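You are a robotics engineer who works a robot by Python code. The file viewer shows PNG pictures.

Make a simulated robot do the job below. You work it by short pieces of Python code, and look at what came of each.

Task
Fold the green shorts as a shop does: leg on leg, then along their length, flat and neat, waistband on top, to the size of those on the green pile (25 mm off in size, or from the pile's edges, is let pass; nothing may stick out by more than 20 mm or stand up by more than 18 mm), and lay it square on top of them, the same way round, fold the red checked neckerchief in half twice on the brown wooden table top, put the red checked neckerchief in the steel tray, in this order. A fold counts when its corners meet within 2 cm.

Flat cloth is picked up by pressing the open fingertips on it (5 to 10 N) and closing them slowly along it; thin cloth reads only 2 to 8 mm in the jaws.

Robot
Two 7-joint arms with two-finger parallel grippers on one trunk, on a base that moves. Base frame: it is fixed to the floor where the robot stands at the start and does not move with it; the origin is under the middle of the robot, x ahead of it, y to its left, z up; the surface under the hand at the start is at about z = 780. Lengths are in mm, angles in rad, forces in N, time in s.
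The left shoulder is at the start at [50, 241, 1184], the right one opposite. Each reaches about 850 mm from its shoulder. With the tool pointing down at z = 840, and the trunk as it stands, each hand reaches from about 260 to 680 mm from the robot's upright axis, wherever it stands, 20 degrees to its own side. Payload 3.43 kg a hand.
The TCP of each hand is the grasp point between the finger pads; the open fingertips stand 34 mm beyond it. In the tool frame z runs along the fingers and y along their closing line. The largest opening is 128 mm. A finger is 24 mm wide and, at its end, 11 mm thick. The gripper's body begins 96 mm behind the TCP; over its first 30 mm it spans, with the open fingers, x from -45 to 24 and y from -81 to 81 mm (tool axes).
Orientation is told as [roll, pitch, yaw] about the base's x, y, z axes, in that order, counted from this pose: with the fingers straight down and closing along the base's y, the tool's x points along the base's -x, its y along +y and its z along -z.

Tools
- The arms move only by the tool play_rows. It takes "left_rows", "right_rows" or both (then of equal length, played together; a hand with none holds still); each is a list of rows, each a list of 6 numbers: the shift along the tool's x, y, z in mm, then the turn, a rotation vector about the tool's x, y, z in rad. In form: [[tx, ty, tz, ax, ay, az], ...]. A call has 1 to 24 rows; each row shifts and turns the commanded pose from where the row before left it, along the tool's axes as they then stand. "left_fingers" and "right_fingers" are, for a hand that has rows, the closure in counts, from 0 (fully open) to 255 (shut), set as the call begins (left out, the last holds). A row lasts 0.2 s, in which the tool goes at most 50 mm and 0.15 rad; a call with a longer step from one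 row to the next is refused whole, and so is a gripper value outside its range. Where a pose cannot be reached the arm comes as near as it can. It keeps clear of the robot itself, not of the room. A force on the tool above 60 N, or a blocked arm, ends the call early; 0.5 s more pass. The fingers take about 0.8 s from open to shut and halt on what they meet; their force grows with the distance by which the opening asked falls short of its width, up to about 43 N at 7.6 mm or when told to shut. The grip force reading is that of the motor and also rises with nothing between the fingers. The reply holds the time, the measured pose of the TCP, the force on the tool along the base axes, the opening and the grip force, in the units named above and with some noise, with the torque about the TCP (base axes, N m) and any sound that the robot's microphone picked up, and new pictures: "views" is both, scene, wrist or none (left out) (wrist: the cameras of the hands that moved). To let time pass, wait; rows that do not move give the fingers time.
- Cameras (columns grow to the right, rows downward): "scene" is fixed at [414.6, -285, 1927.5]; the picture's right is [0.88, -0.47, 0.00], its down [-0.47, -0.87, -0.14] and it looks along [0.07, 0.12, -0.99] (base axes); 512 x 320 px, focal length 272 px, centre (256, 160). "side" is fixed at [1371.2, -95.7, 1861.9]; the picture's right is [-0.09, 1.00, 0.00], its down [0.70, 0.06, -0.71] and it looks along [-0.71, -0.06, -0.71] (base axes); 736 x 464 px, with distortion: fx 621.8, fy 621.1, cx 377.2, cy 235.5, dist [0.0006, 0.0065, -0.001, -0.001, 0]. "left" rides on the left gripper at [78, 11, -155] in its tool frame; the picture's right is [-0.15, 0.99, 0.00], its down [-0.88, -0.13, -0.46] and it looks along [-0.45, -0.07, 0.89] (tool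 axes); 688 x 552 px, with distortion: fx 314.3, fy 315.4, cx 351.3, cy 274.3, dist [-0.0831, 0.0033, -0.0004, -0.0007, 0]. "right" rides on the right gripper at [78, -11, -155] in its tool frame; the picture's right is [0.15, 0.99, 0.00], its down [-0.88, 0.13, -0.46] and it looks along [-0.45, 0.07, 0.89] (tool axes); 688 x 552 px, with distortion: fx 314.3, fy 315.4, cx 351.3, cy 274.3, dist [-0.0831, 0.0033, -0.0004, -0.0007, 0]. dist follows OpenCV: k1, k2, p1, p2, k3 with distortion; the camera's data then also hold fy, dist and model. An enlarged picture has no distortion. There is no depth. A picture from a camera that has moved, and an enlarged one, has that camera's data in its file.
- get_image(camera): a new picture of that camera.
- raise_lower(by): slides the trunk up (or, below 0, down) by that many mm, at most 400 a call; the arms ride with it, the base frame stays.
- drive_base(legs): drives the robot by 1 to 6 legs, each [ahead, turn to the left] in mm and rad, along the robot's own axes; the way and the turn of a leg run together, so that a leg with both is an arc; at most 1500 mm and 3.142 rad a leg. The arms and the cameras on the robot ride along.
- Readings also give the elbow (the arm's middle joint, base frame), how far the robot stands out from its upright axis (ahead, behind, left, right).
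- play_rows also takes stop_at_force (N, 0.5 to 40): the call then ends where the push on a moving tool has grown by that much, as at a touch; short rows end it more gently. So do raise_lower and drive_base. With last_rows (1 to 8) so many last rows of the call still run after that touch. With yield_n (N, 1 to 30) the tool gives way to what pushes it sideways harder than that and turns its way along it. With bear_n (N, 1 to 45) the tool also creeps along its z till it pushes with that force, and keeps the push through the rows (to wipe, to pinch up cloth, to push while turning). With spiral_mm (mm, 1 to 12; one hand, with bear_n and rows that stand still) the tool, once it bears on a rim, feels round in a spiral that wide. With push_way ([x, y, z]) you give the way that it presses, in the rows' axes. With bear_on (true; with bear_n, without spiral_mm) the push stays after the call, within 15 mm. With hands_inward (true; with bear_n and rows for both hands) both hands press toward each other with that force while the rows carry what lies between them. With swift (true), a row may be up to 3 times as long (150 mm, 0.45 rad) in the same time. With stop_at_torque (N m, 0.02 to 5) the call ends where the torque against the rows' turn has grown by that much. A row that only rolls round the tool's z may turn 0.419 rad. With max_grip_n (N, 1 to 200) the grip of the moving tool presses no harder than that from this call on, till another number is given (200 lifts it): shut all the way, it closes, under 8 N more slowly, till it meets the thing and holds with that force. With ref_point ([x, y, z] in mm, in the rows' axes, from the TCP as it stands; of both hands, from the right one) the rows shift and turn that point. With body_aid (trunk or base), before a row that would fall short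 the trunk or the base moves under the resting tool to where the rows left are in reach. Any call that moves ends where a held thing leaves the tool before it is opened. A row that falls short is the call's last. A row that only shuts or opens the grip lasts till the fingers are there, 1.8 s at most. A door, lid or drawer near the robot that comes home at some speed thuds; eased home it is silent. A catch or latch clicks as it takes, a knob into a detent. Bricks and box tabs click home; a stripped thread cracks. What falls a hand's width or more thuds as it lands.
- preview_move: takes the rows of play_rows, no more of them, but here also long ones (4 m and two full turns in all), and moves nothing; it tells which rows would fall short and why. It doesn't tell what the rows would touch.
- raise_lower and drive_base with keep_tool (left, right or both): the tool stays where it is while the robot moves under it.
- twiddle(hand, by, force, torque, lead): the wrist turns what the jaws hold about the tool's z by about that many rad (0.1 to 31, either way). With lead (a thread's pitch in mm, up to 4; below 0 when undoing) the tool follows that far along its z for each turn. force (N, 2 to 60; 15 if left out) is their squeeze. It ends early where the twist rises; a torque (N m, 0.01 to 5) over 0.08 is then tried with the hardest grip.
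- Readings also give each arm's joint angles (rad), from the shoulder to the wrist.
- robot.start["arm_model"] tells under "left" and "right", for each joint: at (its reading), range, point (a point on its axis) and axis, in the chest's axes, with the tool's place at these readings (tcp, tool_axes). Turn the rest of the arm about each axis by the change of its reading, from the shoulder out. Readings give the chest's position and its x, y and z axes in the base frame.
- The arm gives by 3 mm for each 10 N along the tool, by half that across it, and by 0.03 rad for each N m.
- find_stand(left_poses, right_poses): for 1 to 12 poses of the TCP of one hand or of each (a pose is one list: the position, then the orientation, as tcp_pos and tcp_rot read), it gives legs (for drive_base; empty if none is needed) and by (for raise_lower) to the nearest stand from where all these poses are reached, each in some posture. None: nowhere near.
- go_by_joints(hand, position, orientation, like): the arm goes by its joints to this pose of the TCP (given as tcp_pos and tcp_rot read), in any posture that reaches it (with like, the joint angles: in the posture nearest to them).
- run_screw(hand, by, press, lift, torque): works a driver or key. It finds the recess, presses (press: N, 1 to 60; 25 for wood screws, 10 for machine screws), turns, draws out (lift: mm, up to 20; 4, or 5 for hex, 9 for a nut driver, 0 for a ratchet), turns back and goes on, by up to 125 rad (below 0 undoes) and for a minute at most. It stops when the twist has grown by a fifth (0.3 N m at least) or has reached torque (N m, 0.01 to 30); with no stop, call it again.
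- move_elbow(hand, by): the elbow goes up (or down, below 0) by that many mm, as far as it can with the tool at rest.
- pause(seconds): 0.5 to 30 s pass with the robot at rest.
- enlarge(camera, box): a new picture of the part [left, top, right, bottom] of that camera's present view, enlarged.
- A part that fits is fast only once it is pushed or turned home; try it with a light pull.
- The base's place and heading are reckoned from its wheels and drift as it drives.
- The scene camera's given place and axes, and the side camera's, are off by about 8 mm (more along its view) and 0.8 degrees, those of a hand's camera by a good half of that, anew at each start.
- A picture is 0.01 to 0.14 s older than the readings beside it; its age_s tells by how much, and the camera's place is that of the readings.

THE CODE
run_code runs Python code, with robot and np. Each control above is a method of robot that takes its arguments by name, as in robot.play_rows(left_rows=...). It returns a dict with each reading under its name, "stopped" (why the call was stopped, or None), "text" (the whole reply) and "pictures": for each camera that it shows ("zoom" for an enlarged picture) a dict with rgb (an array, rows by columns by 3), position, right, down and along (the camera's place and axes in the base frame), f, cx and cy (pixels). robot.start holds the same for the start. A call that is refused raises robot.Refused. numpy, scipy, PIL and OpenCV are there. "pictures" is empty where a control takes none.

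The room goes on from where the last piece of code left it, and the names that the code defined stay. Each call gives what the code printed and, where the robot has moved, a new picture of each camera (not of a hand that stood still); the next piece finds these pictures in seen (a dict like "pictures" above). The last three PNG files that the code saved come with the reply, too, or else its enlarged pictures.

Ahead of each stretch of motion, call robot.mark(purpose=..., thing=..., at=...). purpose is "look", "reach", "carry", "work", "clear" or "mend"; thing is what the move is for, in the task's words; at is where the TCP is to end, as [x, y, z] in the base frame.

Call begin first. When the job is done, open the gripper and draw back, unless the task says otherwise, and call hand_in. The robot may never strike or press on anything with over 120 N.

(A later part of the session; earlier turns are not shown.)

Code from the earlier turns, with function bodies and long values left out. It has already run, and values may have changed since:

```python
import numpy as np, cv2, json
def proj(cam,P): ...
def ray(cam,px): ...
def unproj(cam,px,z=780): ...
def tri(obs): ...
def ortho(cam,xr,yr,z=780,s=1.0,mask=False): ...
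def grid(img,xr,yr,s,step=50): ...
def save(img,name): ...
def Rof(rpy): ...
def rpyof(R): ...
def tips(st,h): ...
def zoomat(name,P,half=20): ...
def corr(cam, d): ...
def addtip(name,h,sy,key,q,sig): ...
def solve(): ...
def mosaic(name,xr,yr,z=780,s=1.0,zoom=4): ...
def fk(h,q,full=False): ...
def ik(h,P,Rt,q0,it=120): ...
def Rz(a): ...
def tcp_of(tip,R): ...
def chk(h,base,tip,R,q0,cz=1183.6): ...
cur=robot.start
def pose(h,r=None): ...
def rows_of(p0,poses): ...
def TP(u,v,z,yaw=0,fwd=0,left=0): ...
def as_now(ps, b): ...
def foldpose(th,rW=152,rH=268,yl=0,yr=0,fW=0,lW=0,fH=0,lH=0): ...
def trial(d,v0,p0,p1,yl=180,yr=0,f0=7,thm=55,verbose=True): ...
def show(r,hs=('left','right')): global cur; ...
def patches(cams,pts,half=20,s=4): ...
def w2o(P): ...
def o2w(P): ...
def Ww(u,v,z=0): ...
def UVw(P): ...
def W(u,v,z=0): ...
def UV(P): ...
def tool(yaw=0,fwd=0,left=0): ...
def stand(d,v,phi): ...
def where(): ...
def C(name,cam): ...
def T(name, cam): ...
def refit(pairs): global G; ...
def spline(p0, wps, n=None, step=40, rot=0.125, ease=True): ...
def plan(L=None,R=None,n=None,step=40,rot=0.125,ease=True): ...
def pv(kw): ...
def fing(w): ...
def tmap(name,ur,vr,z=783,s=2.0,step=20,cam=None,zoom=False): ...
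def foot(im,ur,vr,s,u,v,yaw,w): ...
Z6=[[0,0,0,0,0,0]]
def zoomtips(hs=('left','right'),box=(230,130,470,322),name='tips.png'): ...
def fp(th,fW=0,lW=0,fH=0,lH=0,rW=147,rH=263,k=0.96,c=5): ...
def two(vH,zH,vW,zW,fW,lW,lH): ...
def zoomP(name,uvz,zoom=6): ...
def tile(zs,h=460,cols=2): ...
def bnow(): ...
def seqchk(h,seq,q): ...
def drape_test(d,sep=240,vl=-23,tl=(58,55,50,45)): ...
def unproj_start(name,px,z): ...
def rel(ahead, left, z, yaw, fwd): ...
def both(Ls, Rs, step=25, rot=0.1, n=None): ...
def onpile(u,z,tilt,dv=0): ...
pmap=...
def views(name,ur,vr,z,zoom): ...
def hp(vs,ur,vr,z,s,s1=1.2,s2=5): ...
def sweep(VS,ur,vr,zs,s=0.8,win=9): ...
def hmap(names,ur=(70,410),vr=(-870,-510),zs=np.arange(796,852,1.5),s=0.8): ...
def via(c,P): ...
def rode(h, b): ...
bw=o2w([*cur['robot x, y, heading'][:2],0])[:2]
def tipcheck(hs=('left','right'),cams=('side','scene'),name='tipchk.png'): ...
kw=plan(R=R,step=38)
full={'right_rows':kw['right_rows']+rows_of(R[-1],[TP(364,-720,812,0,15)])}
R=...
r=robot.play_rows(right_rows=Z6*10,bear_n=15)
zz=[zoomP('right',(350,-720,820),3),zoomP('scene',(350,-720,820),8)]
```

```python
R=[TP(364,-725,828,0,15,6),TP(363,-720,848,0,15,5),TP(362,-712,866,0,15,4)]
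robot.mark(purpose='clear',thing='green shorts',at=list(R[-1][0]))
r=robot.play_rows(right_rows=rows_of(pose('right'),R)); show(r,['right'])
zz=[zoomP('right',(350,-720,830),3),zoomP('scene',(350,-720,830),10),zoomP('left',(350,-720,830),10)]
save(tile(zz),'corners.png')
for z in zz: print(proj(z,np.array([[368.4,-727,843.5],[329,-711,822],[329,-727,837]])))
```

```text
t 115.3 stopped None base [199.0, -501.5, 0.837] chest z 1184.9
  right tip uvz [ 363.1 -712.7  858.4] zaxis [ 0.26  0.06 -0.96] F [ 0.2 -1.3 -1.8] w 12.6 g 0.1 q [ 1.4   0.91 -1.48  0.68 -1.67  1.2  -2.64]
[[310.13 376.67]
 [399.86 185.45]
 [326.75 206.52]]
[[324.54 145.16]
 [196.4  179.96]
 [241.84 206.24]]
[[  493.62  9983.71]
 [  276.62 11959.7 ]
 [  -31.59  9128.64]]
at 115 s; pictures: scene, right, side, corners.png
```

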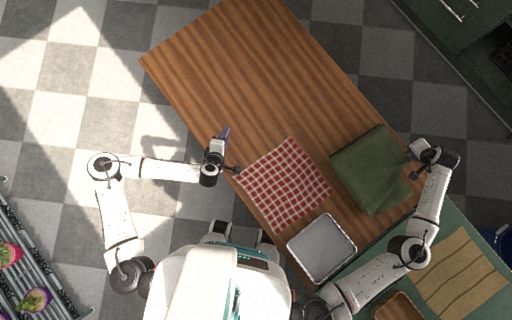

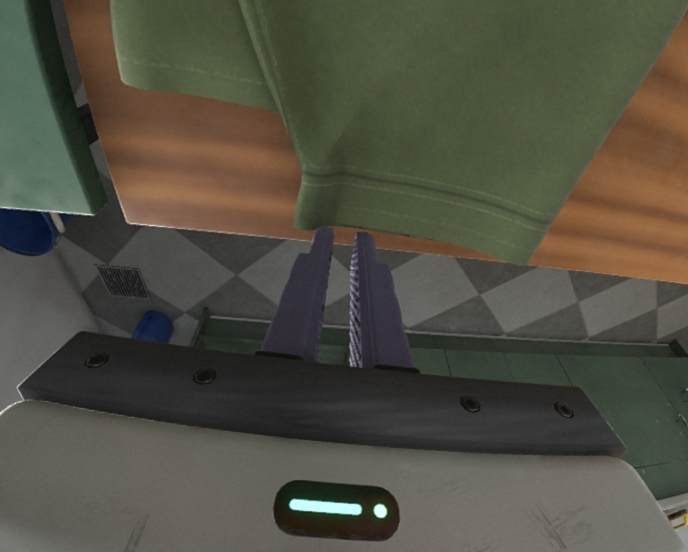

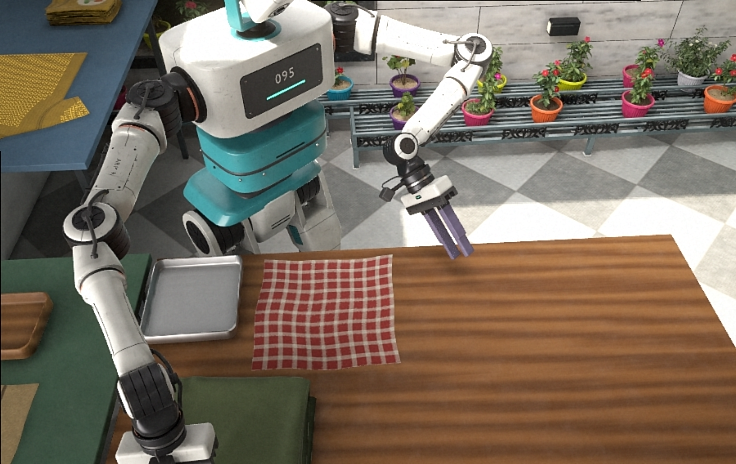

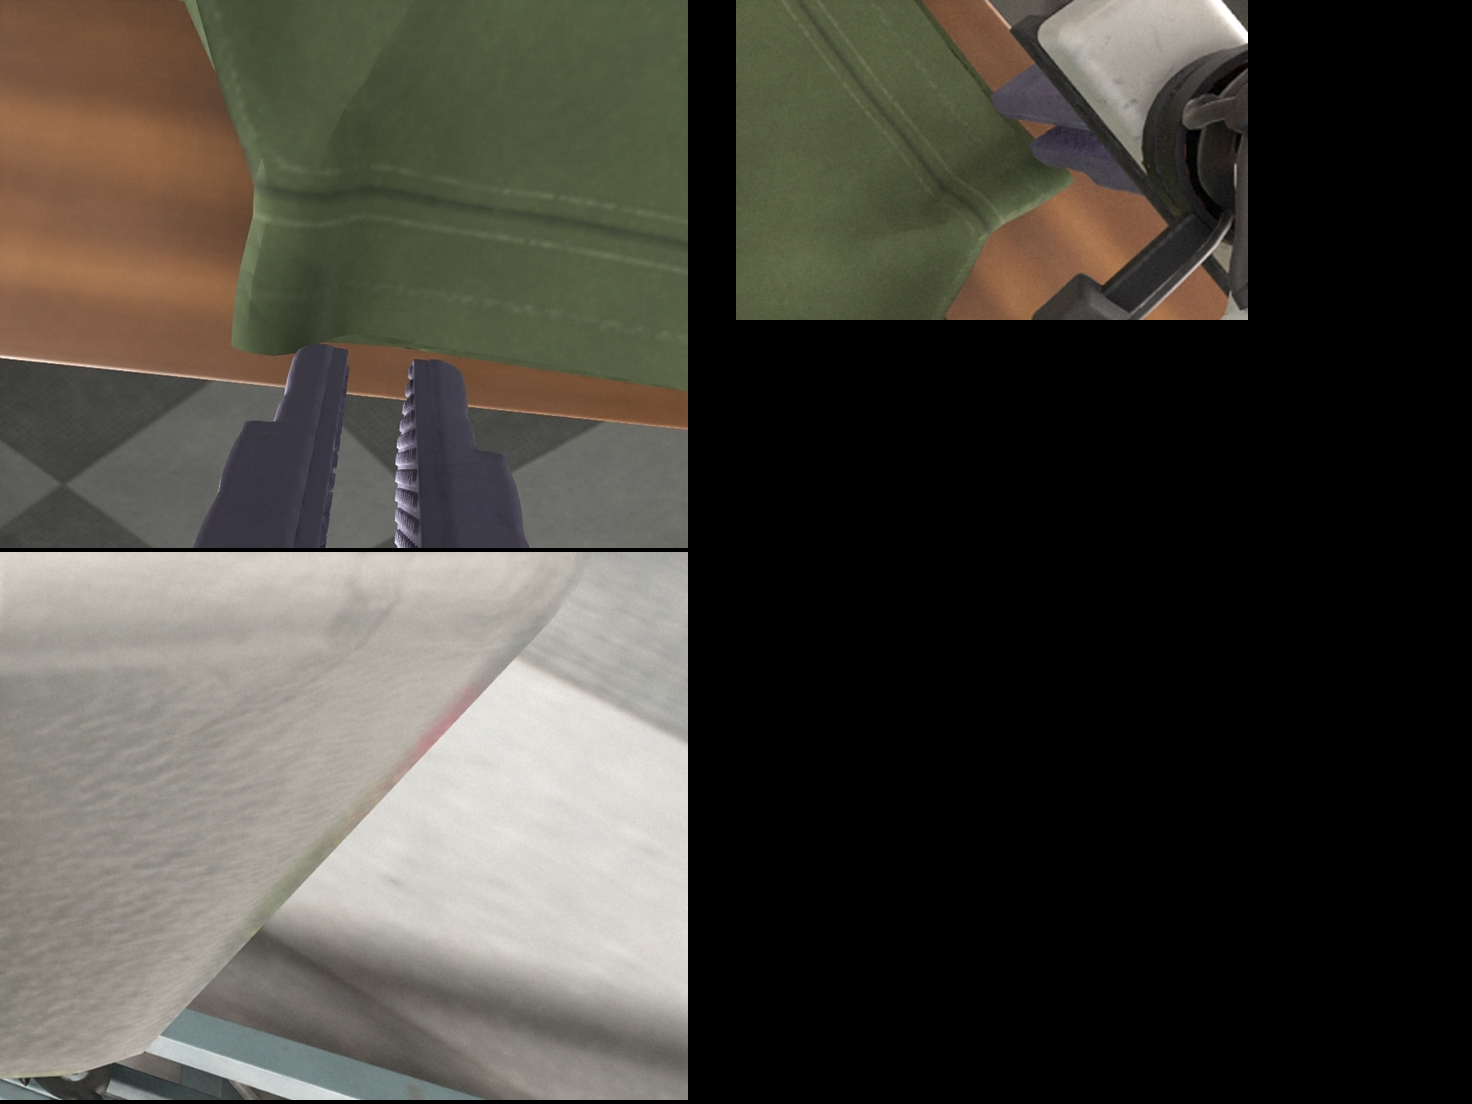

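```python
def atu(c,px,u):
    d=ray(c,px); return (c['position']+d*(u-c['position'][0])/d[0]).round(1)
for nm,px in[('edge flat',(460,354)),('edge flat2',(400,341)),('edge kink',(350,336)),('edge top',(272,355)),('edge end',(233,346)),('seam flat',(460,200)),('seam kink',(375,189)),('seam top',(300,200)),('seam end',(257,185))]:
    print(nm,unproj(zz[0],px,819).round(1),atu(zz[0],px,369.5 if nm[0]=='e' else 329.5))
print(tri([(zz[0],(233,346)),(zz[1],(336,177))]),tri([(zz[0],(257,185)),(zz[1],(250,234))]),tri([(zz[0],(375,189)),(zz[1],(206,190))]))
save(pmap('scene',820),'map.png')
```

```text
edge flat [ 373.9 -688.2  819. ] [ 369.5 -689.6  825.6]
edge flat2 [ 371.9 -704.5  819. ] [ 369.5 -705.   822.7]
edge kink [ 372.  -717.5  819. ] [ 369.5 -717.7  822.9]
edge top [ 380.4 -737.   819. ] [ 369.5 -736.5  834.8]
edge end [ 378.9 -747.2  819. ] [ 369.5 -746.   832.7]
seam flat [ 331.9 -696.4  819. ] [ 329.5 -697.3  824.4]
seam kink [ 331.9 -716.2  819. ] [ 329.5 -716.6  824.4]
seam top [ 336.8 -733.   819. ] [ 329.5 -732.7  834.4]
seam end [ 334.5 -742.9  819. ] [ 329.5 -742.2  829.9]
[ 377.88 -746.26  818.6 ] [ 338.03 -743.56  810.08] [ 330.09 -716.5   821.68]
at 115 s; pictures: map.png
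```

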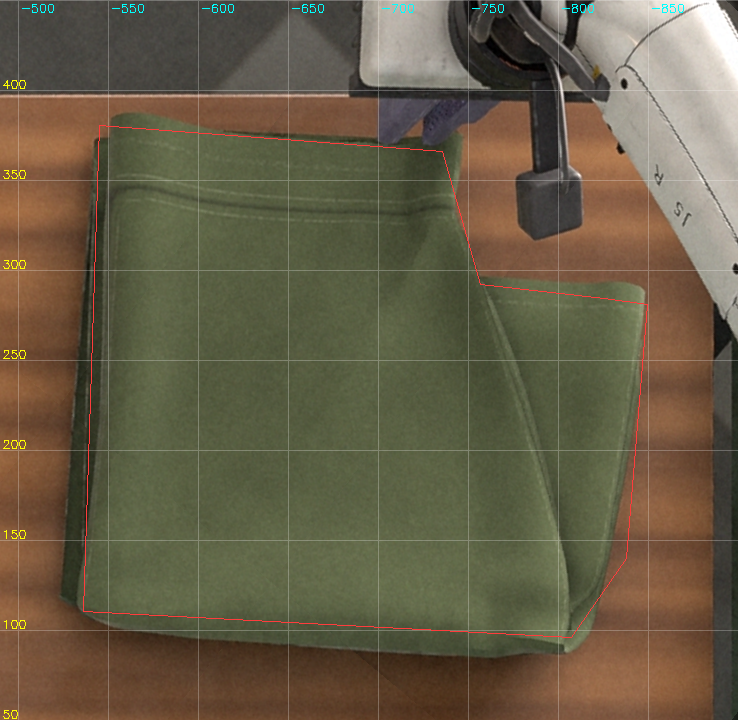

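```python
UN=(-290,90);VN=(-700,-300)
save(np.hstack([tmap('side',UN,VN,780,2.0,50,zoom=4),tmap('scene',UN,VN,780,2.0,50,zoom=6)]),'neck.png')
UT=(-290,20);VT=(-920,-650)
save(np.hstack([tmap('side',UT,VT,803,2.4,50,zoom=4),tmap('scene',UT,VT,803,2.4,50,zoom=6)]),'tray.png')
```

```text
at 115 s; pictures: neck.png, tray.png
```

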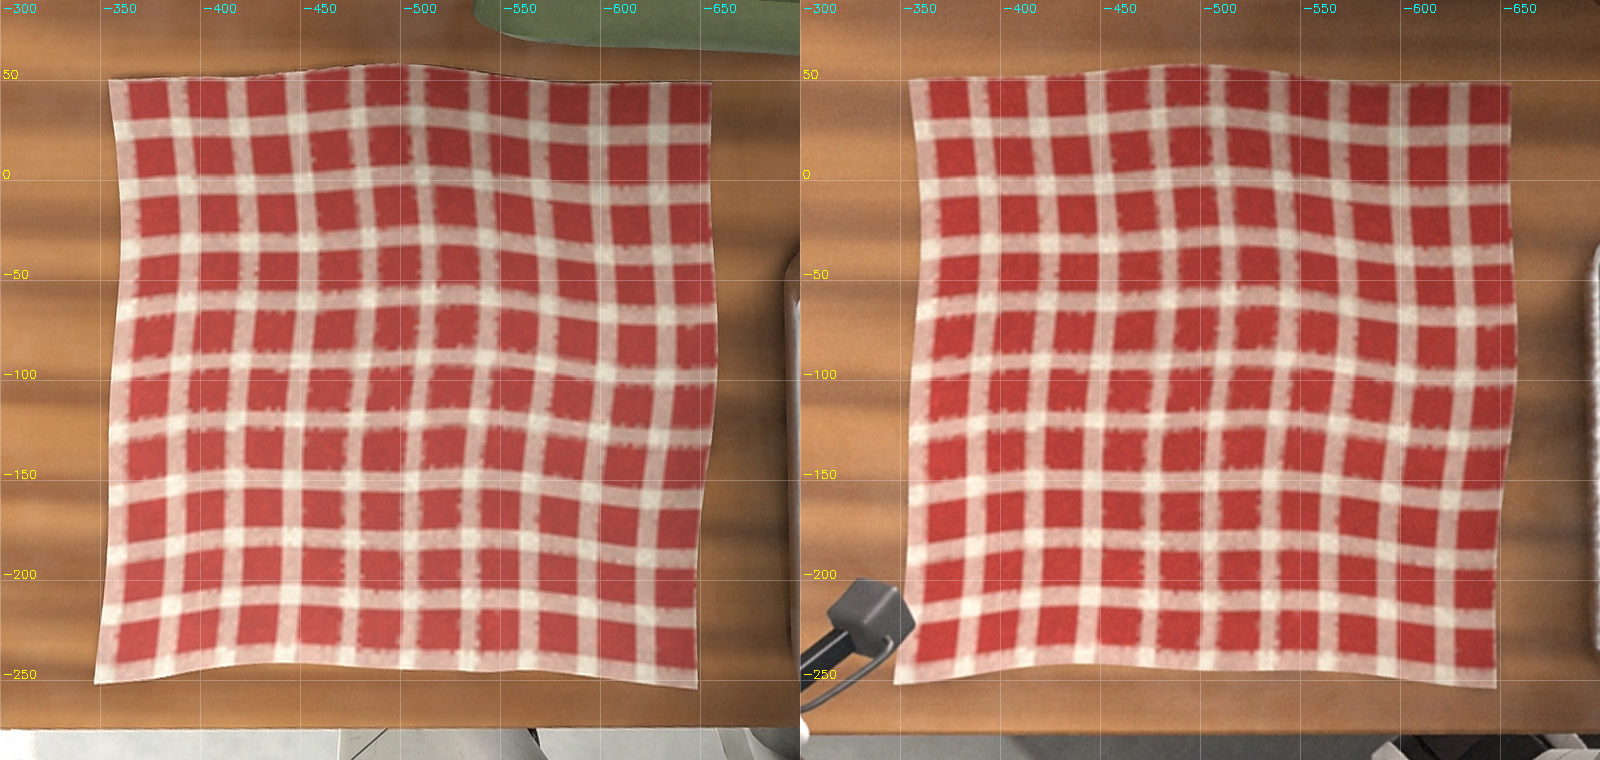

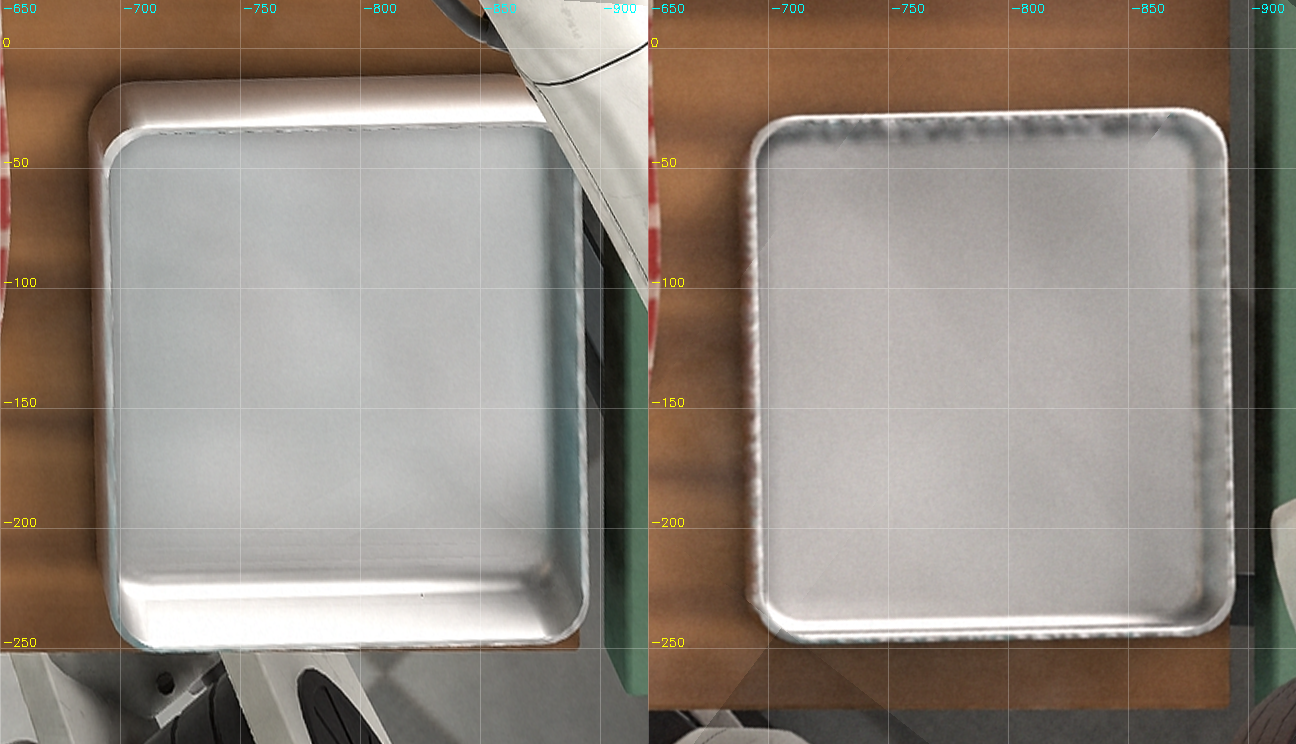

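```python
NL_,NF_=(-226,-499.2),(39,-504.4)
def f1(v,z,tilt,du=15):
    # both tips on the fold line; tilt: fingers point to the right
    return TP(NL_[0]+du,v+2.6,z,179,0,-tilt),TP(NF_[0]+du,v-2.6,z,-1,0,-tilt)
L=[TP(-215,-400,860,165,12,10),TP(*NL_,812,179)]
R=[TP(300,-665,885,0,12,2),TP(110,-540,870,-1,3),TP(*NF_,812,-1)]
kw=plan(L=L,R=R,step=35)
seq=[(TP(*NL_,778,179),TP(*NF_,778,-1)),f1(-570,870,12,7),f1(-655,945,28),f1(-560,850,30),f1(-483,792,32)]
full={k:v+rows_of(p,[q[i] for q in seq]) for i,((k,v),p) in enumerate(zip(kw.items(),(L[-1],R[-1])))}
if pv(full):
    robot.mark(purpose='reach',thing='red checked neckerchief',at=list(TP(*NL_,781,179)[0]))
    r=robot.play_rows(**kw,left_fingers=fing(50),right_fingers=fing(50)); show(r)
    V2=(-580,-420)
    a=foot(tmap('left',(-290,-150),V2,780,4,zoom=2),(-290,-150),V2,4,*NL_,-1,50)
    b=foot(tmap('right',(-40,100),V2,780,4,zoom=2),(-40,100),V2,4,*NF_,-1,50)
    save(np.hstack([a,b]),'foot.png')
```

```text
preview 19 rows 135.5 0.279 every row is in reach
t 118.5 stopped None base [199.0, -501.5, 0.837] chest z 1185.1
  left tip uvz [-226.  -499.6  811.7] zaxis [-0.  0. -1.] F [-1.5  1.6  3.3] w 50.2 g 0.1 q [ 1.11  0.09 -1.52  1.87 -2.01  1.71  1.01]
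  right tip uvz [  39.4 -504.8  811. ] zaxis [ 0.01 -0.   -1.  ] F [ 2.6 -0.7  0.7] w 50.8 g 0.0 q [ 1.34  0.75 -1.57  1.6  -1.76  1.42 -1.54]
at 118 s; pictures: scene, right, left, side, foot.png
```

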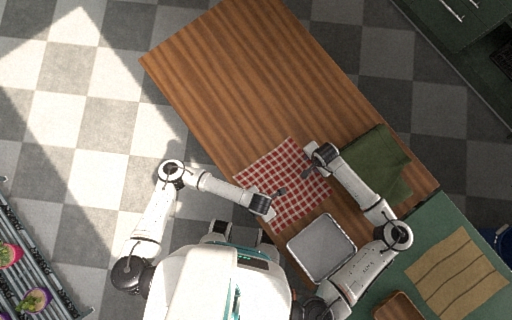

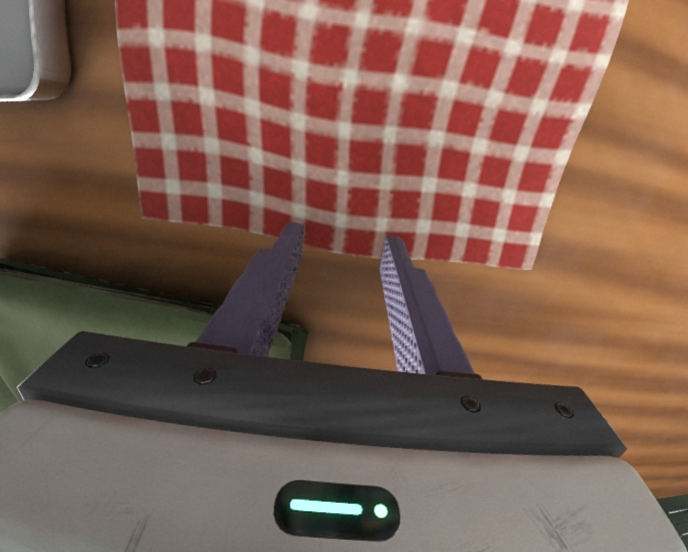

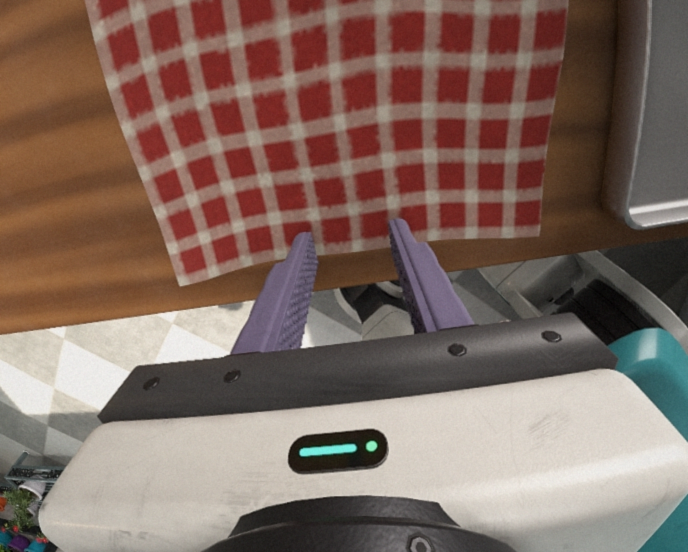

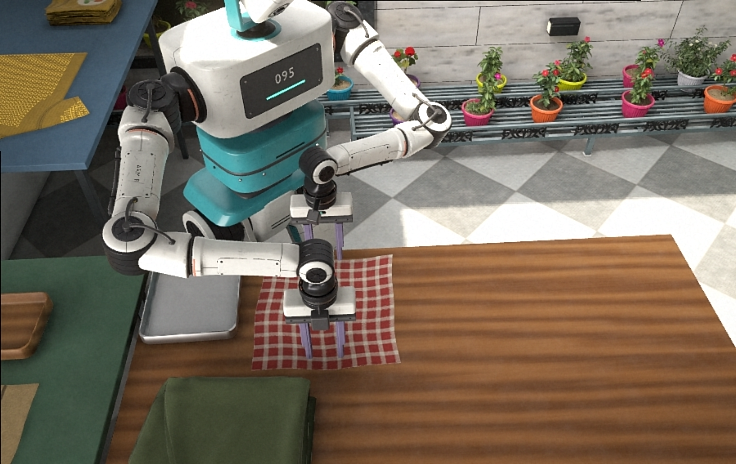

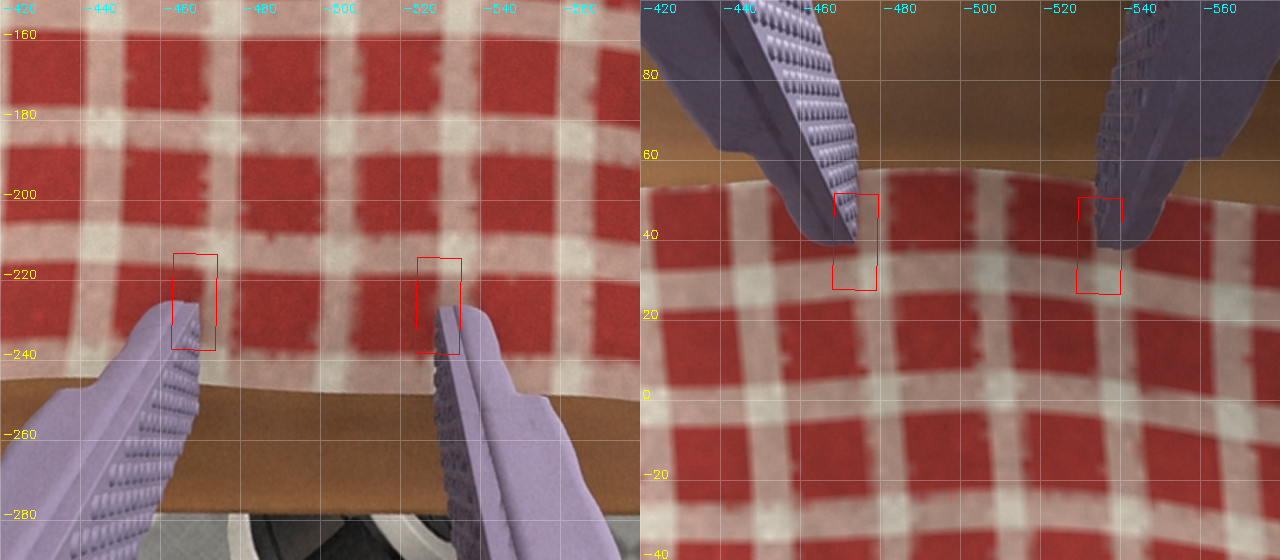

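```python
r=robot.play_rows(**plan(L=[TP(*NL_,781,179)],R=[TP(*NF_,781,-1)],n=3)); show(r)
robot.mark(purpose='work',thing='red checked neckerchief',at=list(TP(*NL_,780,179)[0]))
r=robot.play_rows(left_rows=Z6*6,right_rows=Z6*6,bear_n=9); show(r)
if min(r['left_ft_force'][2],r['right_ft_force'][2])>7:
    for w in(41,32,23,14):
        r=robot.play_rows(left_rows=Z6,right_rows=Z6,left_fingers=fing(w),right_fingers=fing(w),bear_n=9)
    show(r)
    r=robot.play_rows(left_rows=Z6*4,right_rows=Z6*4,left_fingers=255,right_fingers=255,bear_n=8); show(r)
    save(np.hstack([tmap('left',UN,VN,780,1.7,50),tmap('right',UN,VN,780,1.7,50)]),'neck.png')
    zoomtips(box=(200,110,500,350))
```

```text
t 119.4 stopped None base [199.0, -501.5, 0.837] chest z 1185.1
  left tip uvz [-225.5 -498.4  781.3] zaxis [ 0.  0. -1.] F [-0.6  0.1  1.5] w 50.2 g 0.0 q [ 1.07  0.1  -1.57  1.83 -2.06  1.66  0.98]
  right tip uvz [  38.7 -504.2  781.5] zaxis [-0.01 -0.   -1.  ] F [ 2.  -0.2  1.4] w 50.8 g 0.1 q [ 1.29  0.72 -1.58  1.55 -1.78  1.37 -1.57]
t 120.8 stopped None base [199.0, -501.5, 0.837] chest z 1185.1
  left tip uvz [-225.5 -498.6  780.9] zaxis [ 0. -0. -1.] F [-1.3  1.2  9.3] w 50.2 g 0.0 q [ 1.07  0.1  -1.57  1.83 -2.07  1.65  0.98]
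  right tip uvz [  38.6 -503.9  780.5] zaxis [-0.  0. -1.] F [ 1.6 -3.3  9.5] w 50.8 g 0.1 q [ 1.28  0.72 -1.58  1.55 -1.78  1.36 -1.57]
t 124.3 stopped None base [199.0, -501.5, 0.837] chest z 1185.2
  left tip uvz [-225.7 -499.5  781. ] zaxis [ 0.01 -0.   -1.  ] F [0.2 0.2 9. ] w 12.4 g 3.0 q [ 1.07  0.1  -1.57  1.84 -2.08  1.65  0.99]
  right tip uvz [  38.7 -503.5  780.5] zaxis [-0.  0. -1.] F [ 0.7 -3.   8.9] w 13.2 g 1.9 q [ 1.28  0.72 -1.58  1.54 -1.78  1.36 -1.57]
t 125.9 stopped None base [199.0, -501.5, 0.839] chest z 1185.1
  left tip uvz [-225.8 -499.2  780.9] zaxis [ 0. -0. -1.] F [-1.   0.4  9.8] w 1.8 g 43.2 q [ 1.07  0.1  -1.57  1.84 -2.07  1.65  0.98]
  right tip uvz [  38.9 -502.8  780.5] zaxis [-0.    0.01 -1.  ] F [-0.1 -1.4  7.3] w 1.8 g 43.0 q [ 1.28  0.72 -1.58  1.55 -1.78  1.36 -1.57]
at 126 s; pictures: scene, right, left, side, neck.png, tips.png
```

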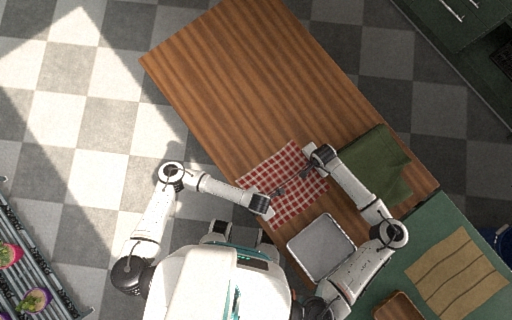

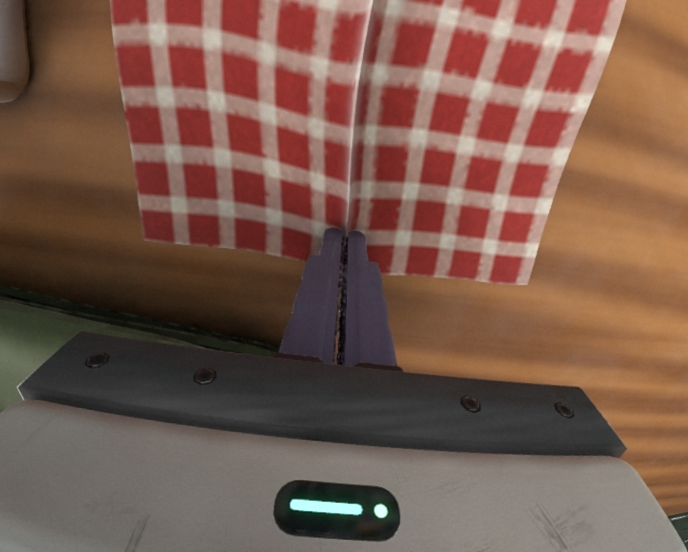

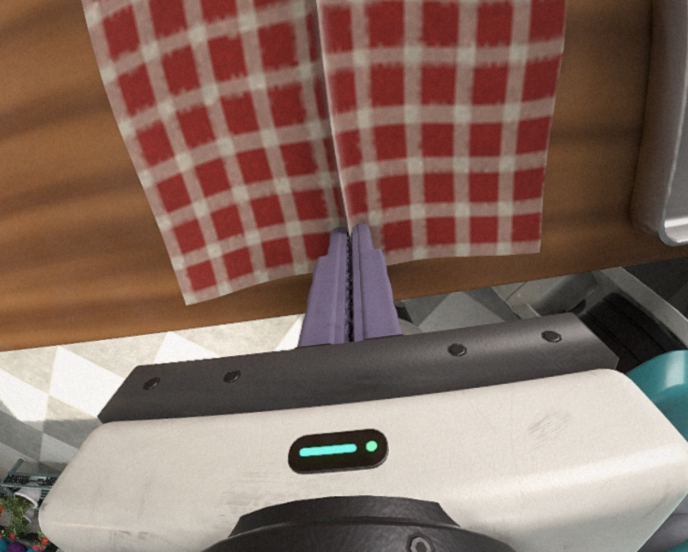

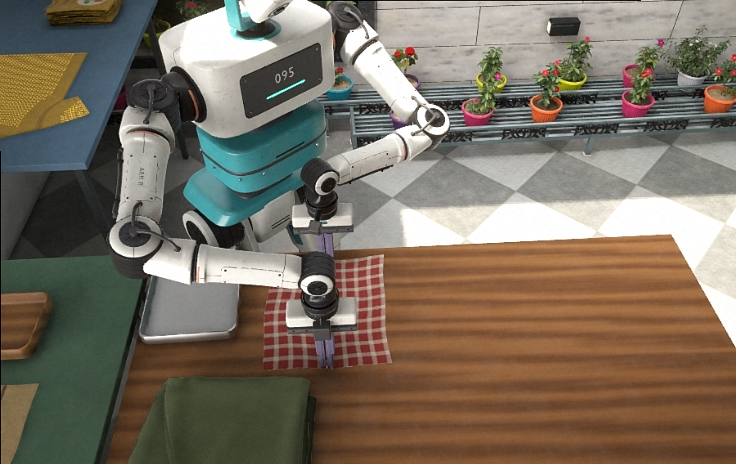

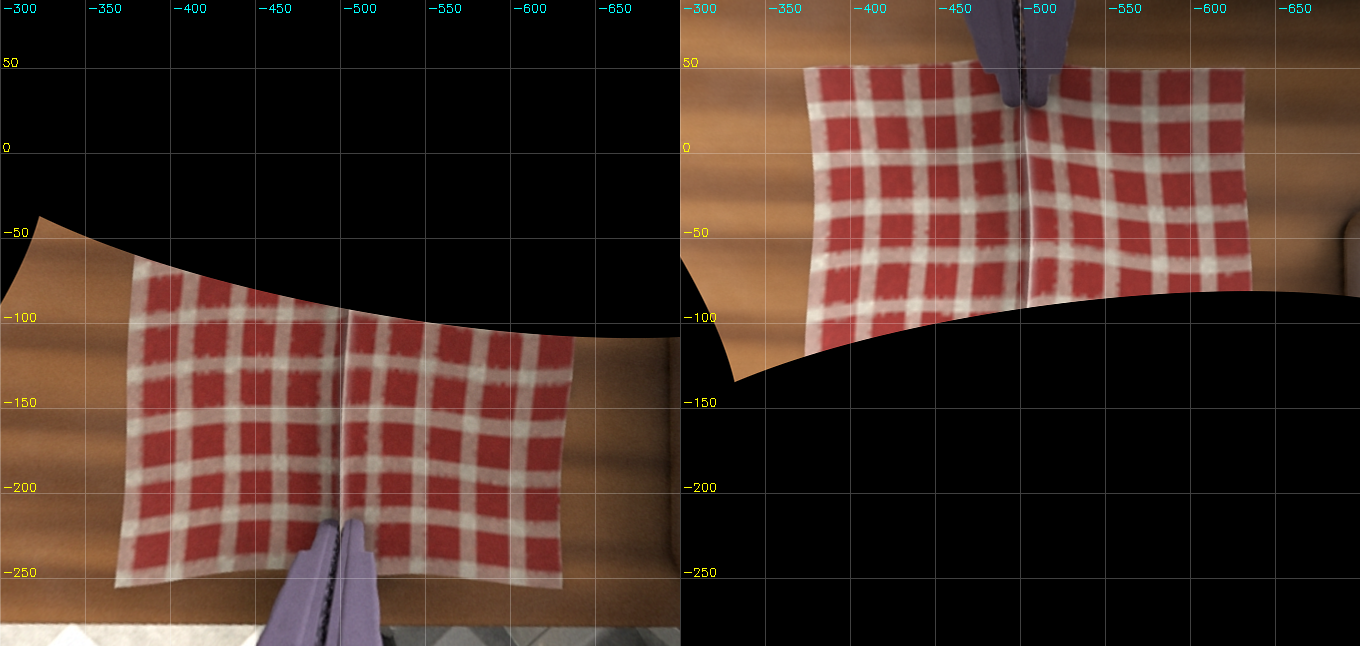

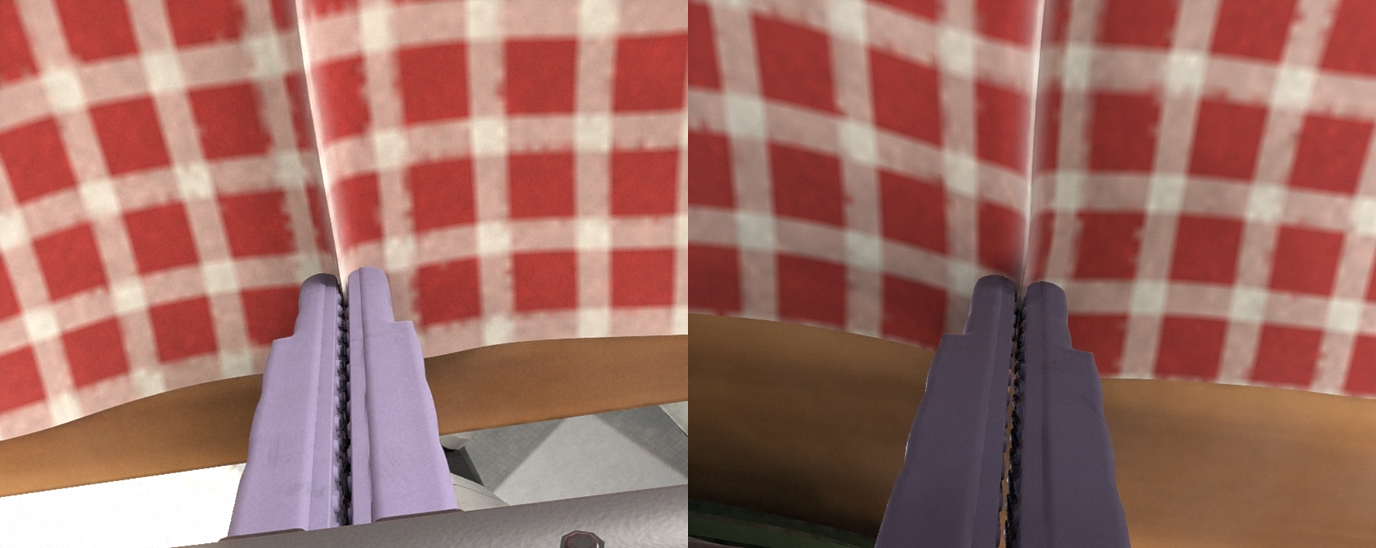

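```python
def f1(v,z,tilt,du=15):
    return TP(-225.8+du,v+1.8,z,179,0,-tilt),TP(38.9+du,v-1.8,z,-1,0,-tilt)
wp=[f1(-512,800,2,1),f1(-562,855,11,6),f1(-630,916,22,12),f1(-663,927,27,15)]
kw=both([p[0] for p in wp],[p[1] for p in wp],step=20)
if pv(kw):
    robot.mark(purpose='work',thing='red checked neckerchief',at=list(f1(-510,790,35)[0][0]))
    r=robot.play_rows(**kw); show(r)
```

```text
preview 13 rows 20.7 0.045 every row is in reach
t 129.1 stopped None base [199.0, -501.5, 0.837] chest z 1184.1
  left tip uvz [-209.5 -660.7  923.9] zaxis [-0.   -0.46 -0.89] F [ 1.2 -3.   1.3] w 1.8 g 42.9 q [ 1.06 -0.12 -1.26  1.84 -1.79  1.6   1.11]
  right tip uvz [  54.8 -665.3  923.6] zaxis [-0.01 -0.46 -0.89] F [ 0.4 -0.5 -0.5] w 1.8 g 42.7 q [ 1.78  0.86 -1.92  1.71 -1.48  1.84 -1.61]
at 129 s; pictures: scene, right, left, side
```

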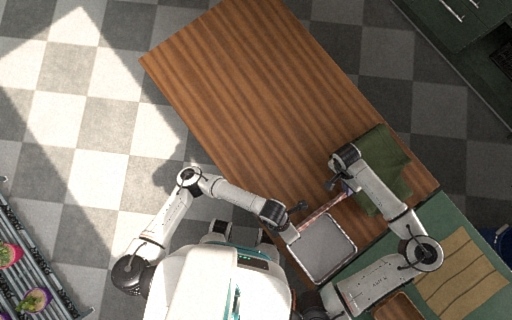

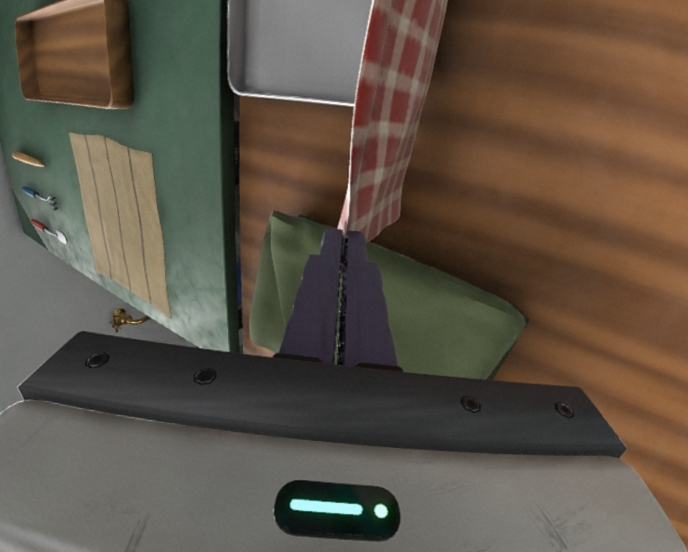

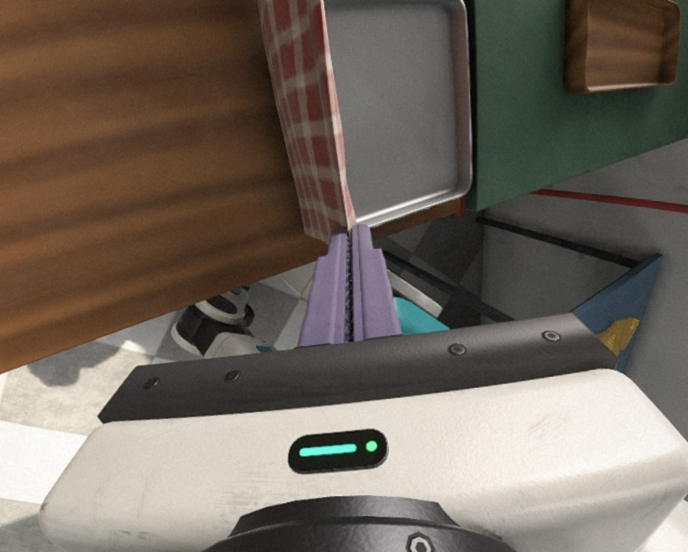

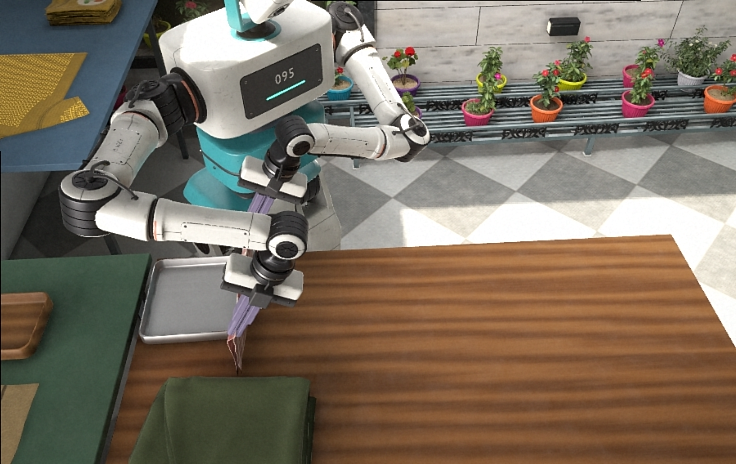

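```python
zz=[zoomP('side',(65,-665,850),6),zoomP('right',(65,-665,800),3)]
wp=[f1(-650,909,28),f1(-608,882,30),f1(-558,838,32),f1(-520,803,34),f1(-505,791,35)]
kw=both([p[0] for p in wp],[p[1] for p in wp],step=18)
if pv(kw):
    r=robot.play_rows(**kw); show(r)
    UN=(-270,110);VN=(-700,-420)
    save(np.hstack([tmap('left',UN,VN,781,1.8,50),tmap('right',UN,VN,781,1.8,50),tmap('side',UN,VN,781,1.8,50,zoom=4)]),'neck.png')
    save(tile(zz),'hang.png')
```

```text
preview 15 rows 17.7 0.011 every row is in reach
t 133.8 stopped None base [199.0, -501.5, 0.837] chest z 1184.1
  left tip uvz [-211.4 -503.   790.1] zaxis [-0.01 -0.57 -0.82] F [ 1.2 -1.8  2. ] w 1.8 g 43.3 q [ 0.84  0.34 -1.22  1.68 -1.7   1.41  0.43]
  right tip uvz [  53.7 -507.   790.6] zaxis [-0.01 -0.58 -0.82] F [ 1.7 -4.1  0.9] w 1.8 g 43.2 q [ 1.38  0.08 -1.96  0.62 -1.54  1.77 -1.85]
at 134 s; pictures: scene, right, left, side, neck.png, hang.png
```

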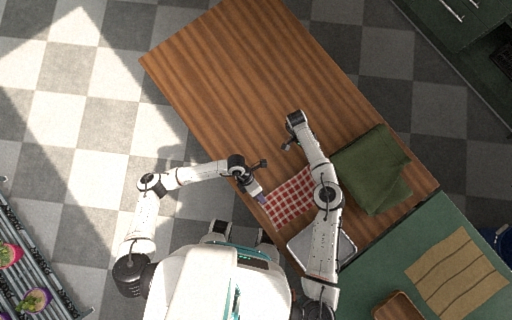

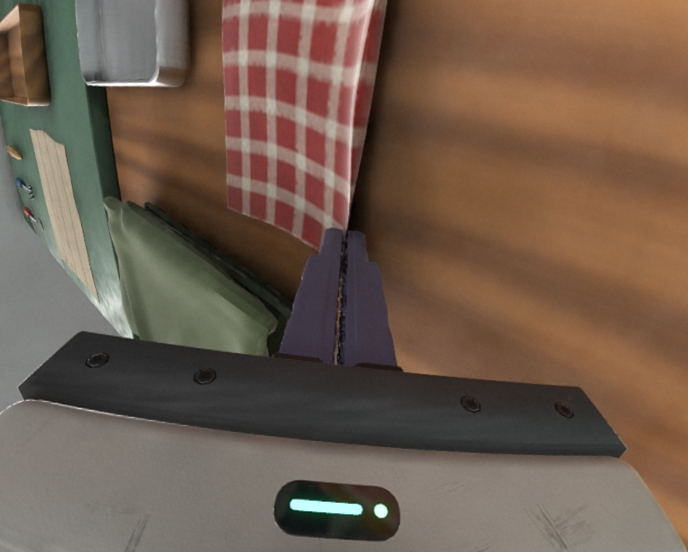

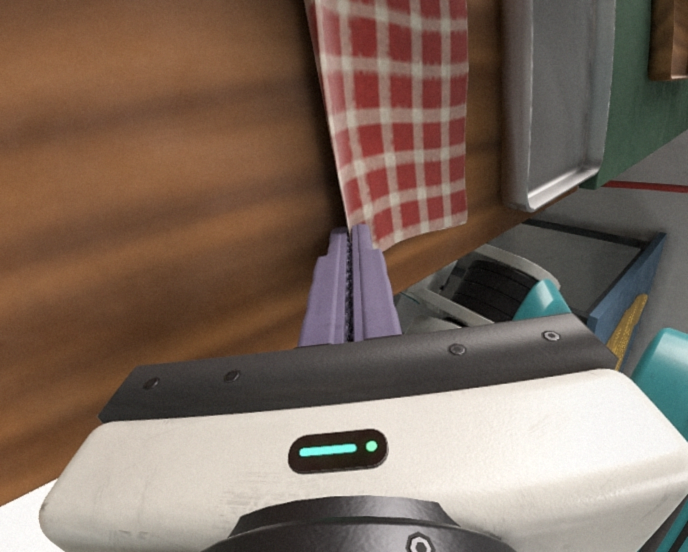

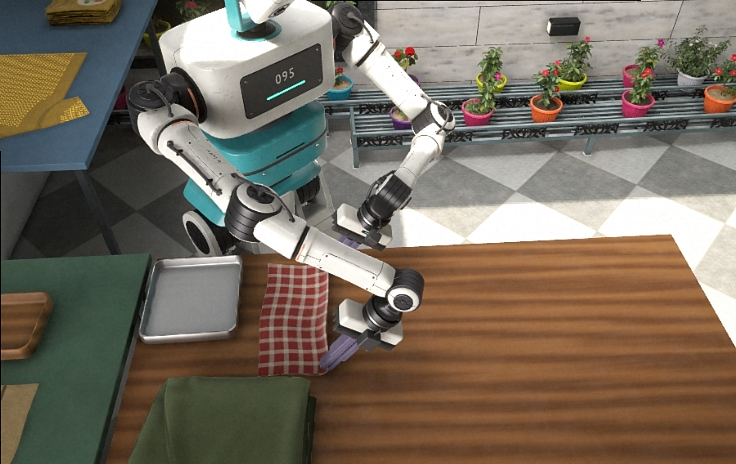

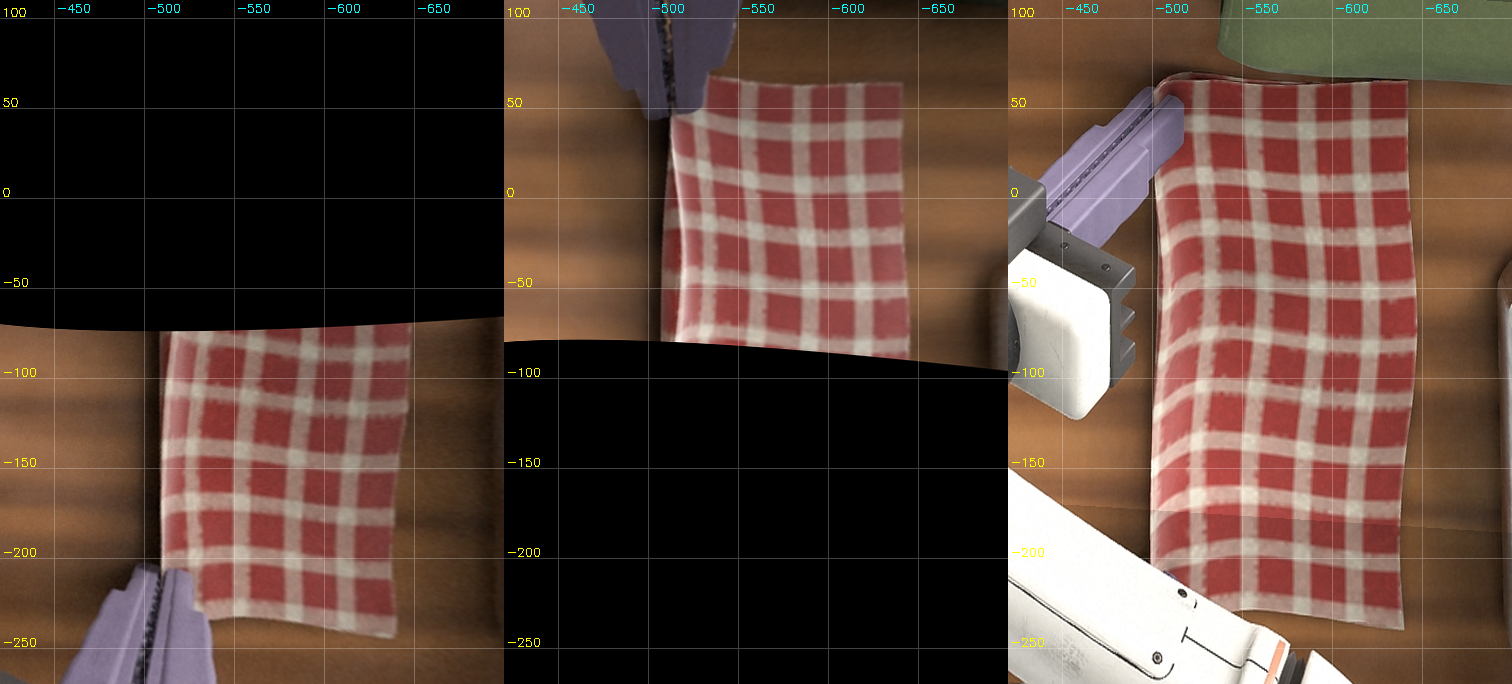

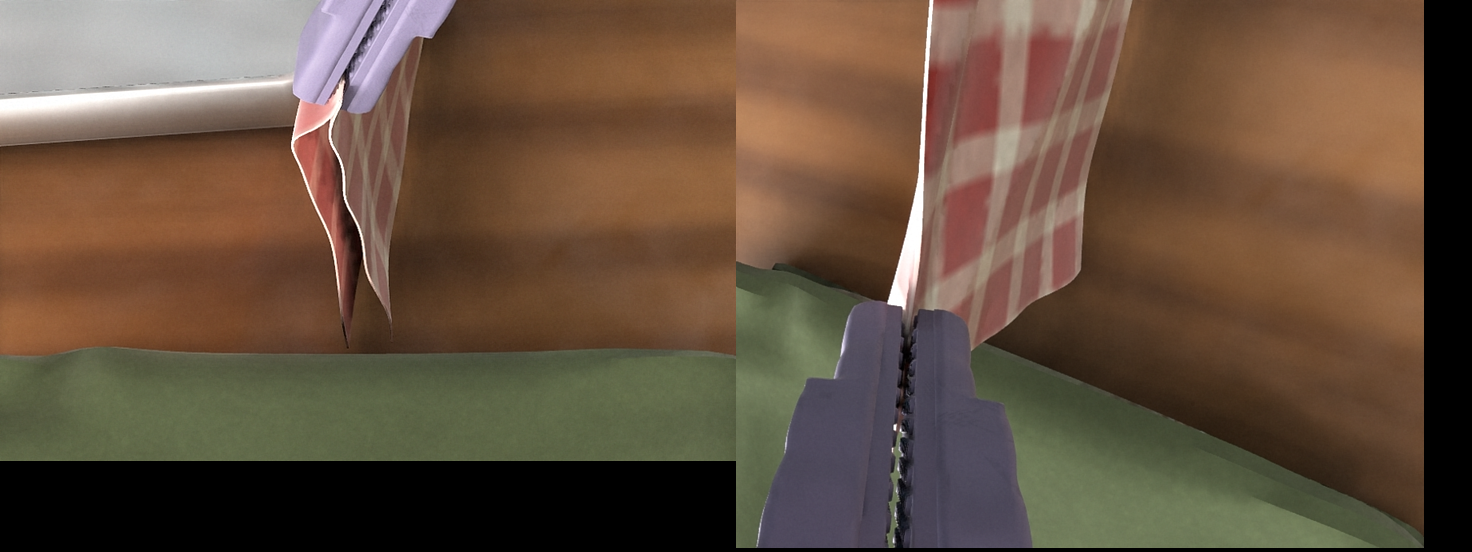

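```python
robot.mark(purpose='clear',thing='red checked neckerchief',at=list(f1(-470,840,35)[0][0]))
back=Z6*2+[[0,0,-6,0,0,0],[0,0,-14,0,0,0],[0,0,-20,0,0,0],[0,0,-20,0,0,0]]
r=robot.play_rows(left_rows=back,right_rows=back,left_fingers=fing(15),right_fingers=fing(15)); show(r)
save(np.hstack([tmap('left',UN,VN,781,1.8,50,zoom=2),tmap('right',UN,VN,781,1.8,50,zoom=2),tmap('side',UN,VN,781,1.8,50,zoom=4)]),'neck.png')
zz=[zoomP('side',(60,-600,782),10),zoomP('right',(60,-630,782),5),zoomP('side',(60,-510,782),10),zoomP('left',(-235,-630,782),5)]
save(tile(zz),'corners.png')
```

```text
t 135.9 stopped None base [199.0, -501.5, 0.837] chest z 1184.1
  left tip uvz [-211.2 -468.7  839.8] zaxis [-0.01 -0.57 -0.82] F [-1.1 -3.   2.3] w 14.8 g 0.0 q [ 0.92  0.4  -1.15  1.72 -1.6   1.5   0.44]
  right tip uvz [  53.9 -472.9  840. ] zaxis [-0.01 -0.57 -0.82] F [ 2.7 -3.9 -0.5] w 14.8 g 0.2 q [ 1.43 -0.08 -1.95  0.36 -1.53  1.87 -1.99]
at 136 s; pictures: scene, right, left, side, neck.png, corners.png
```

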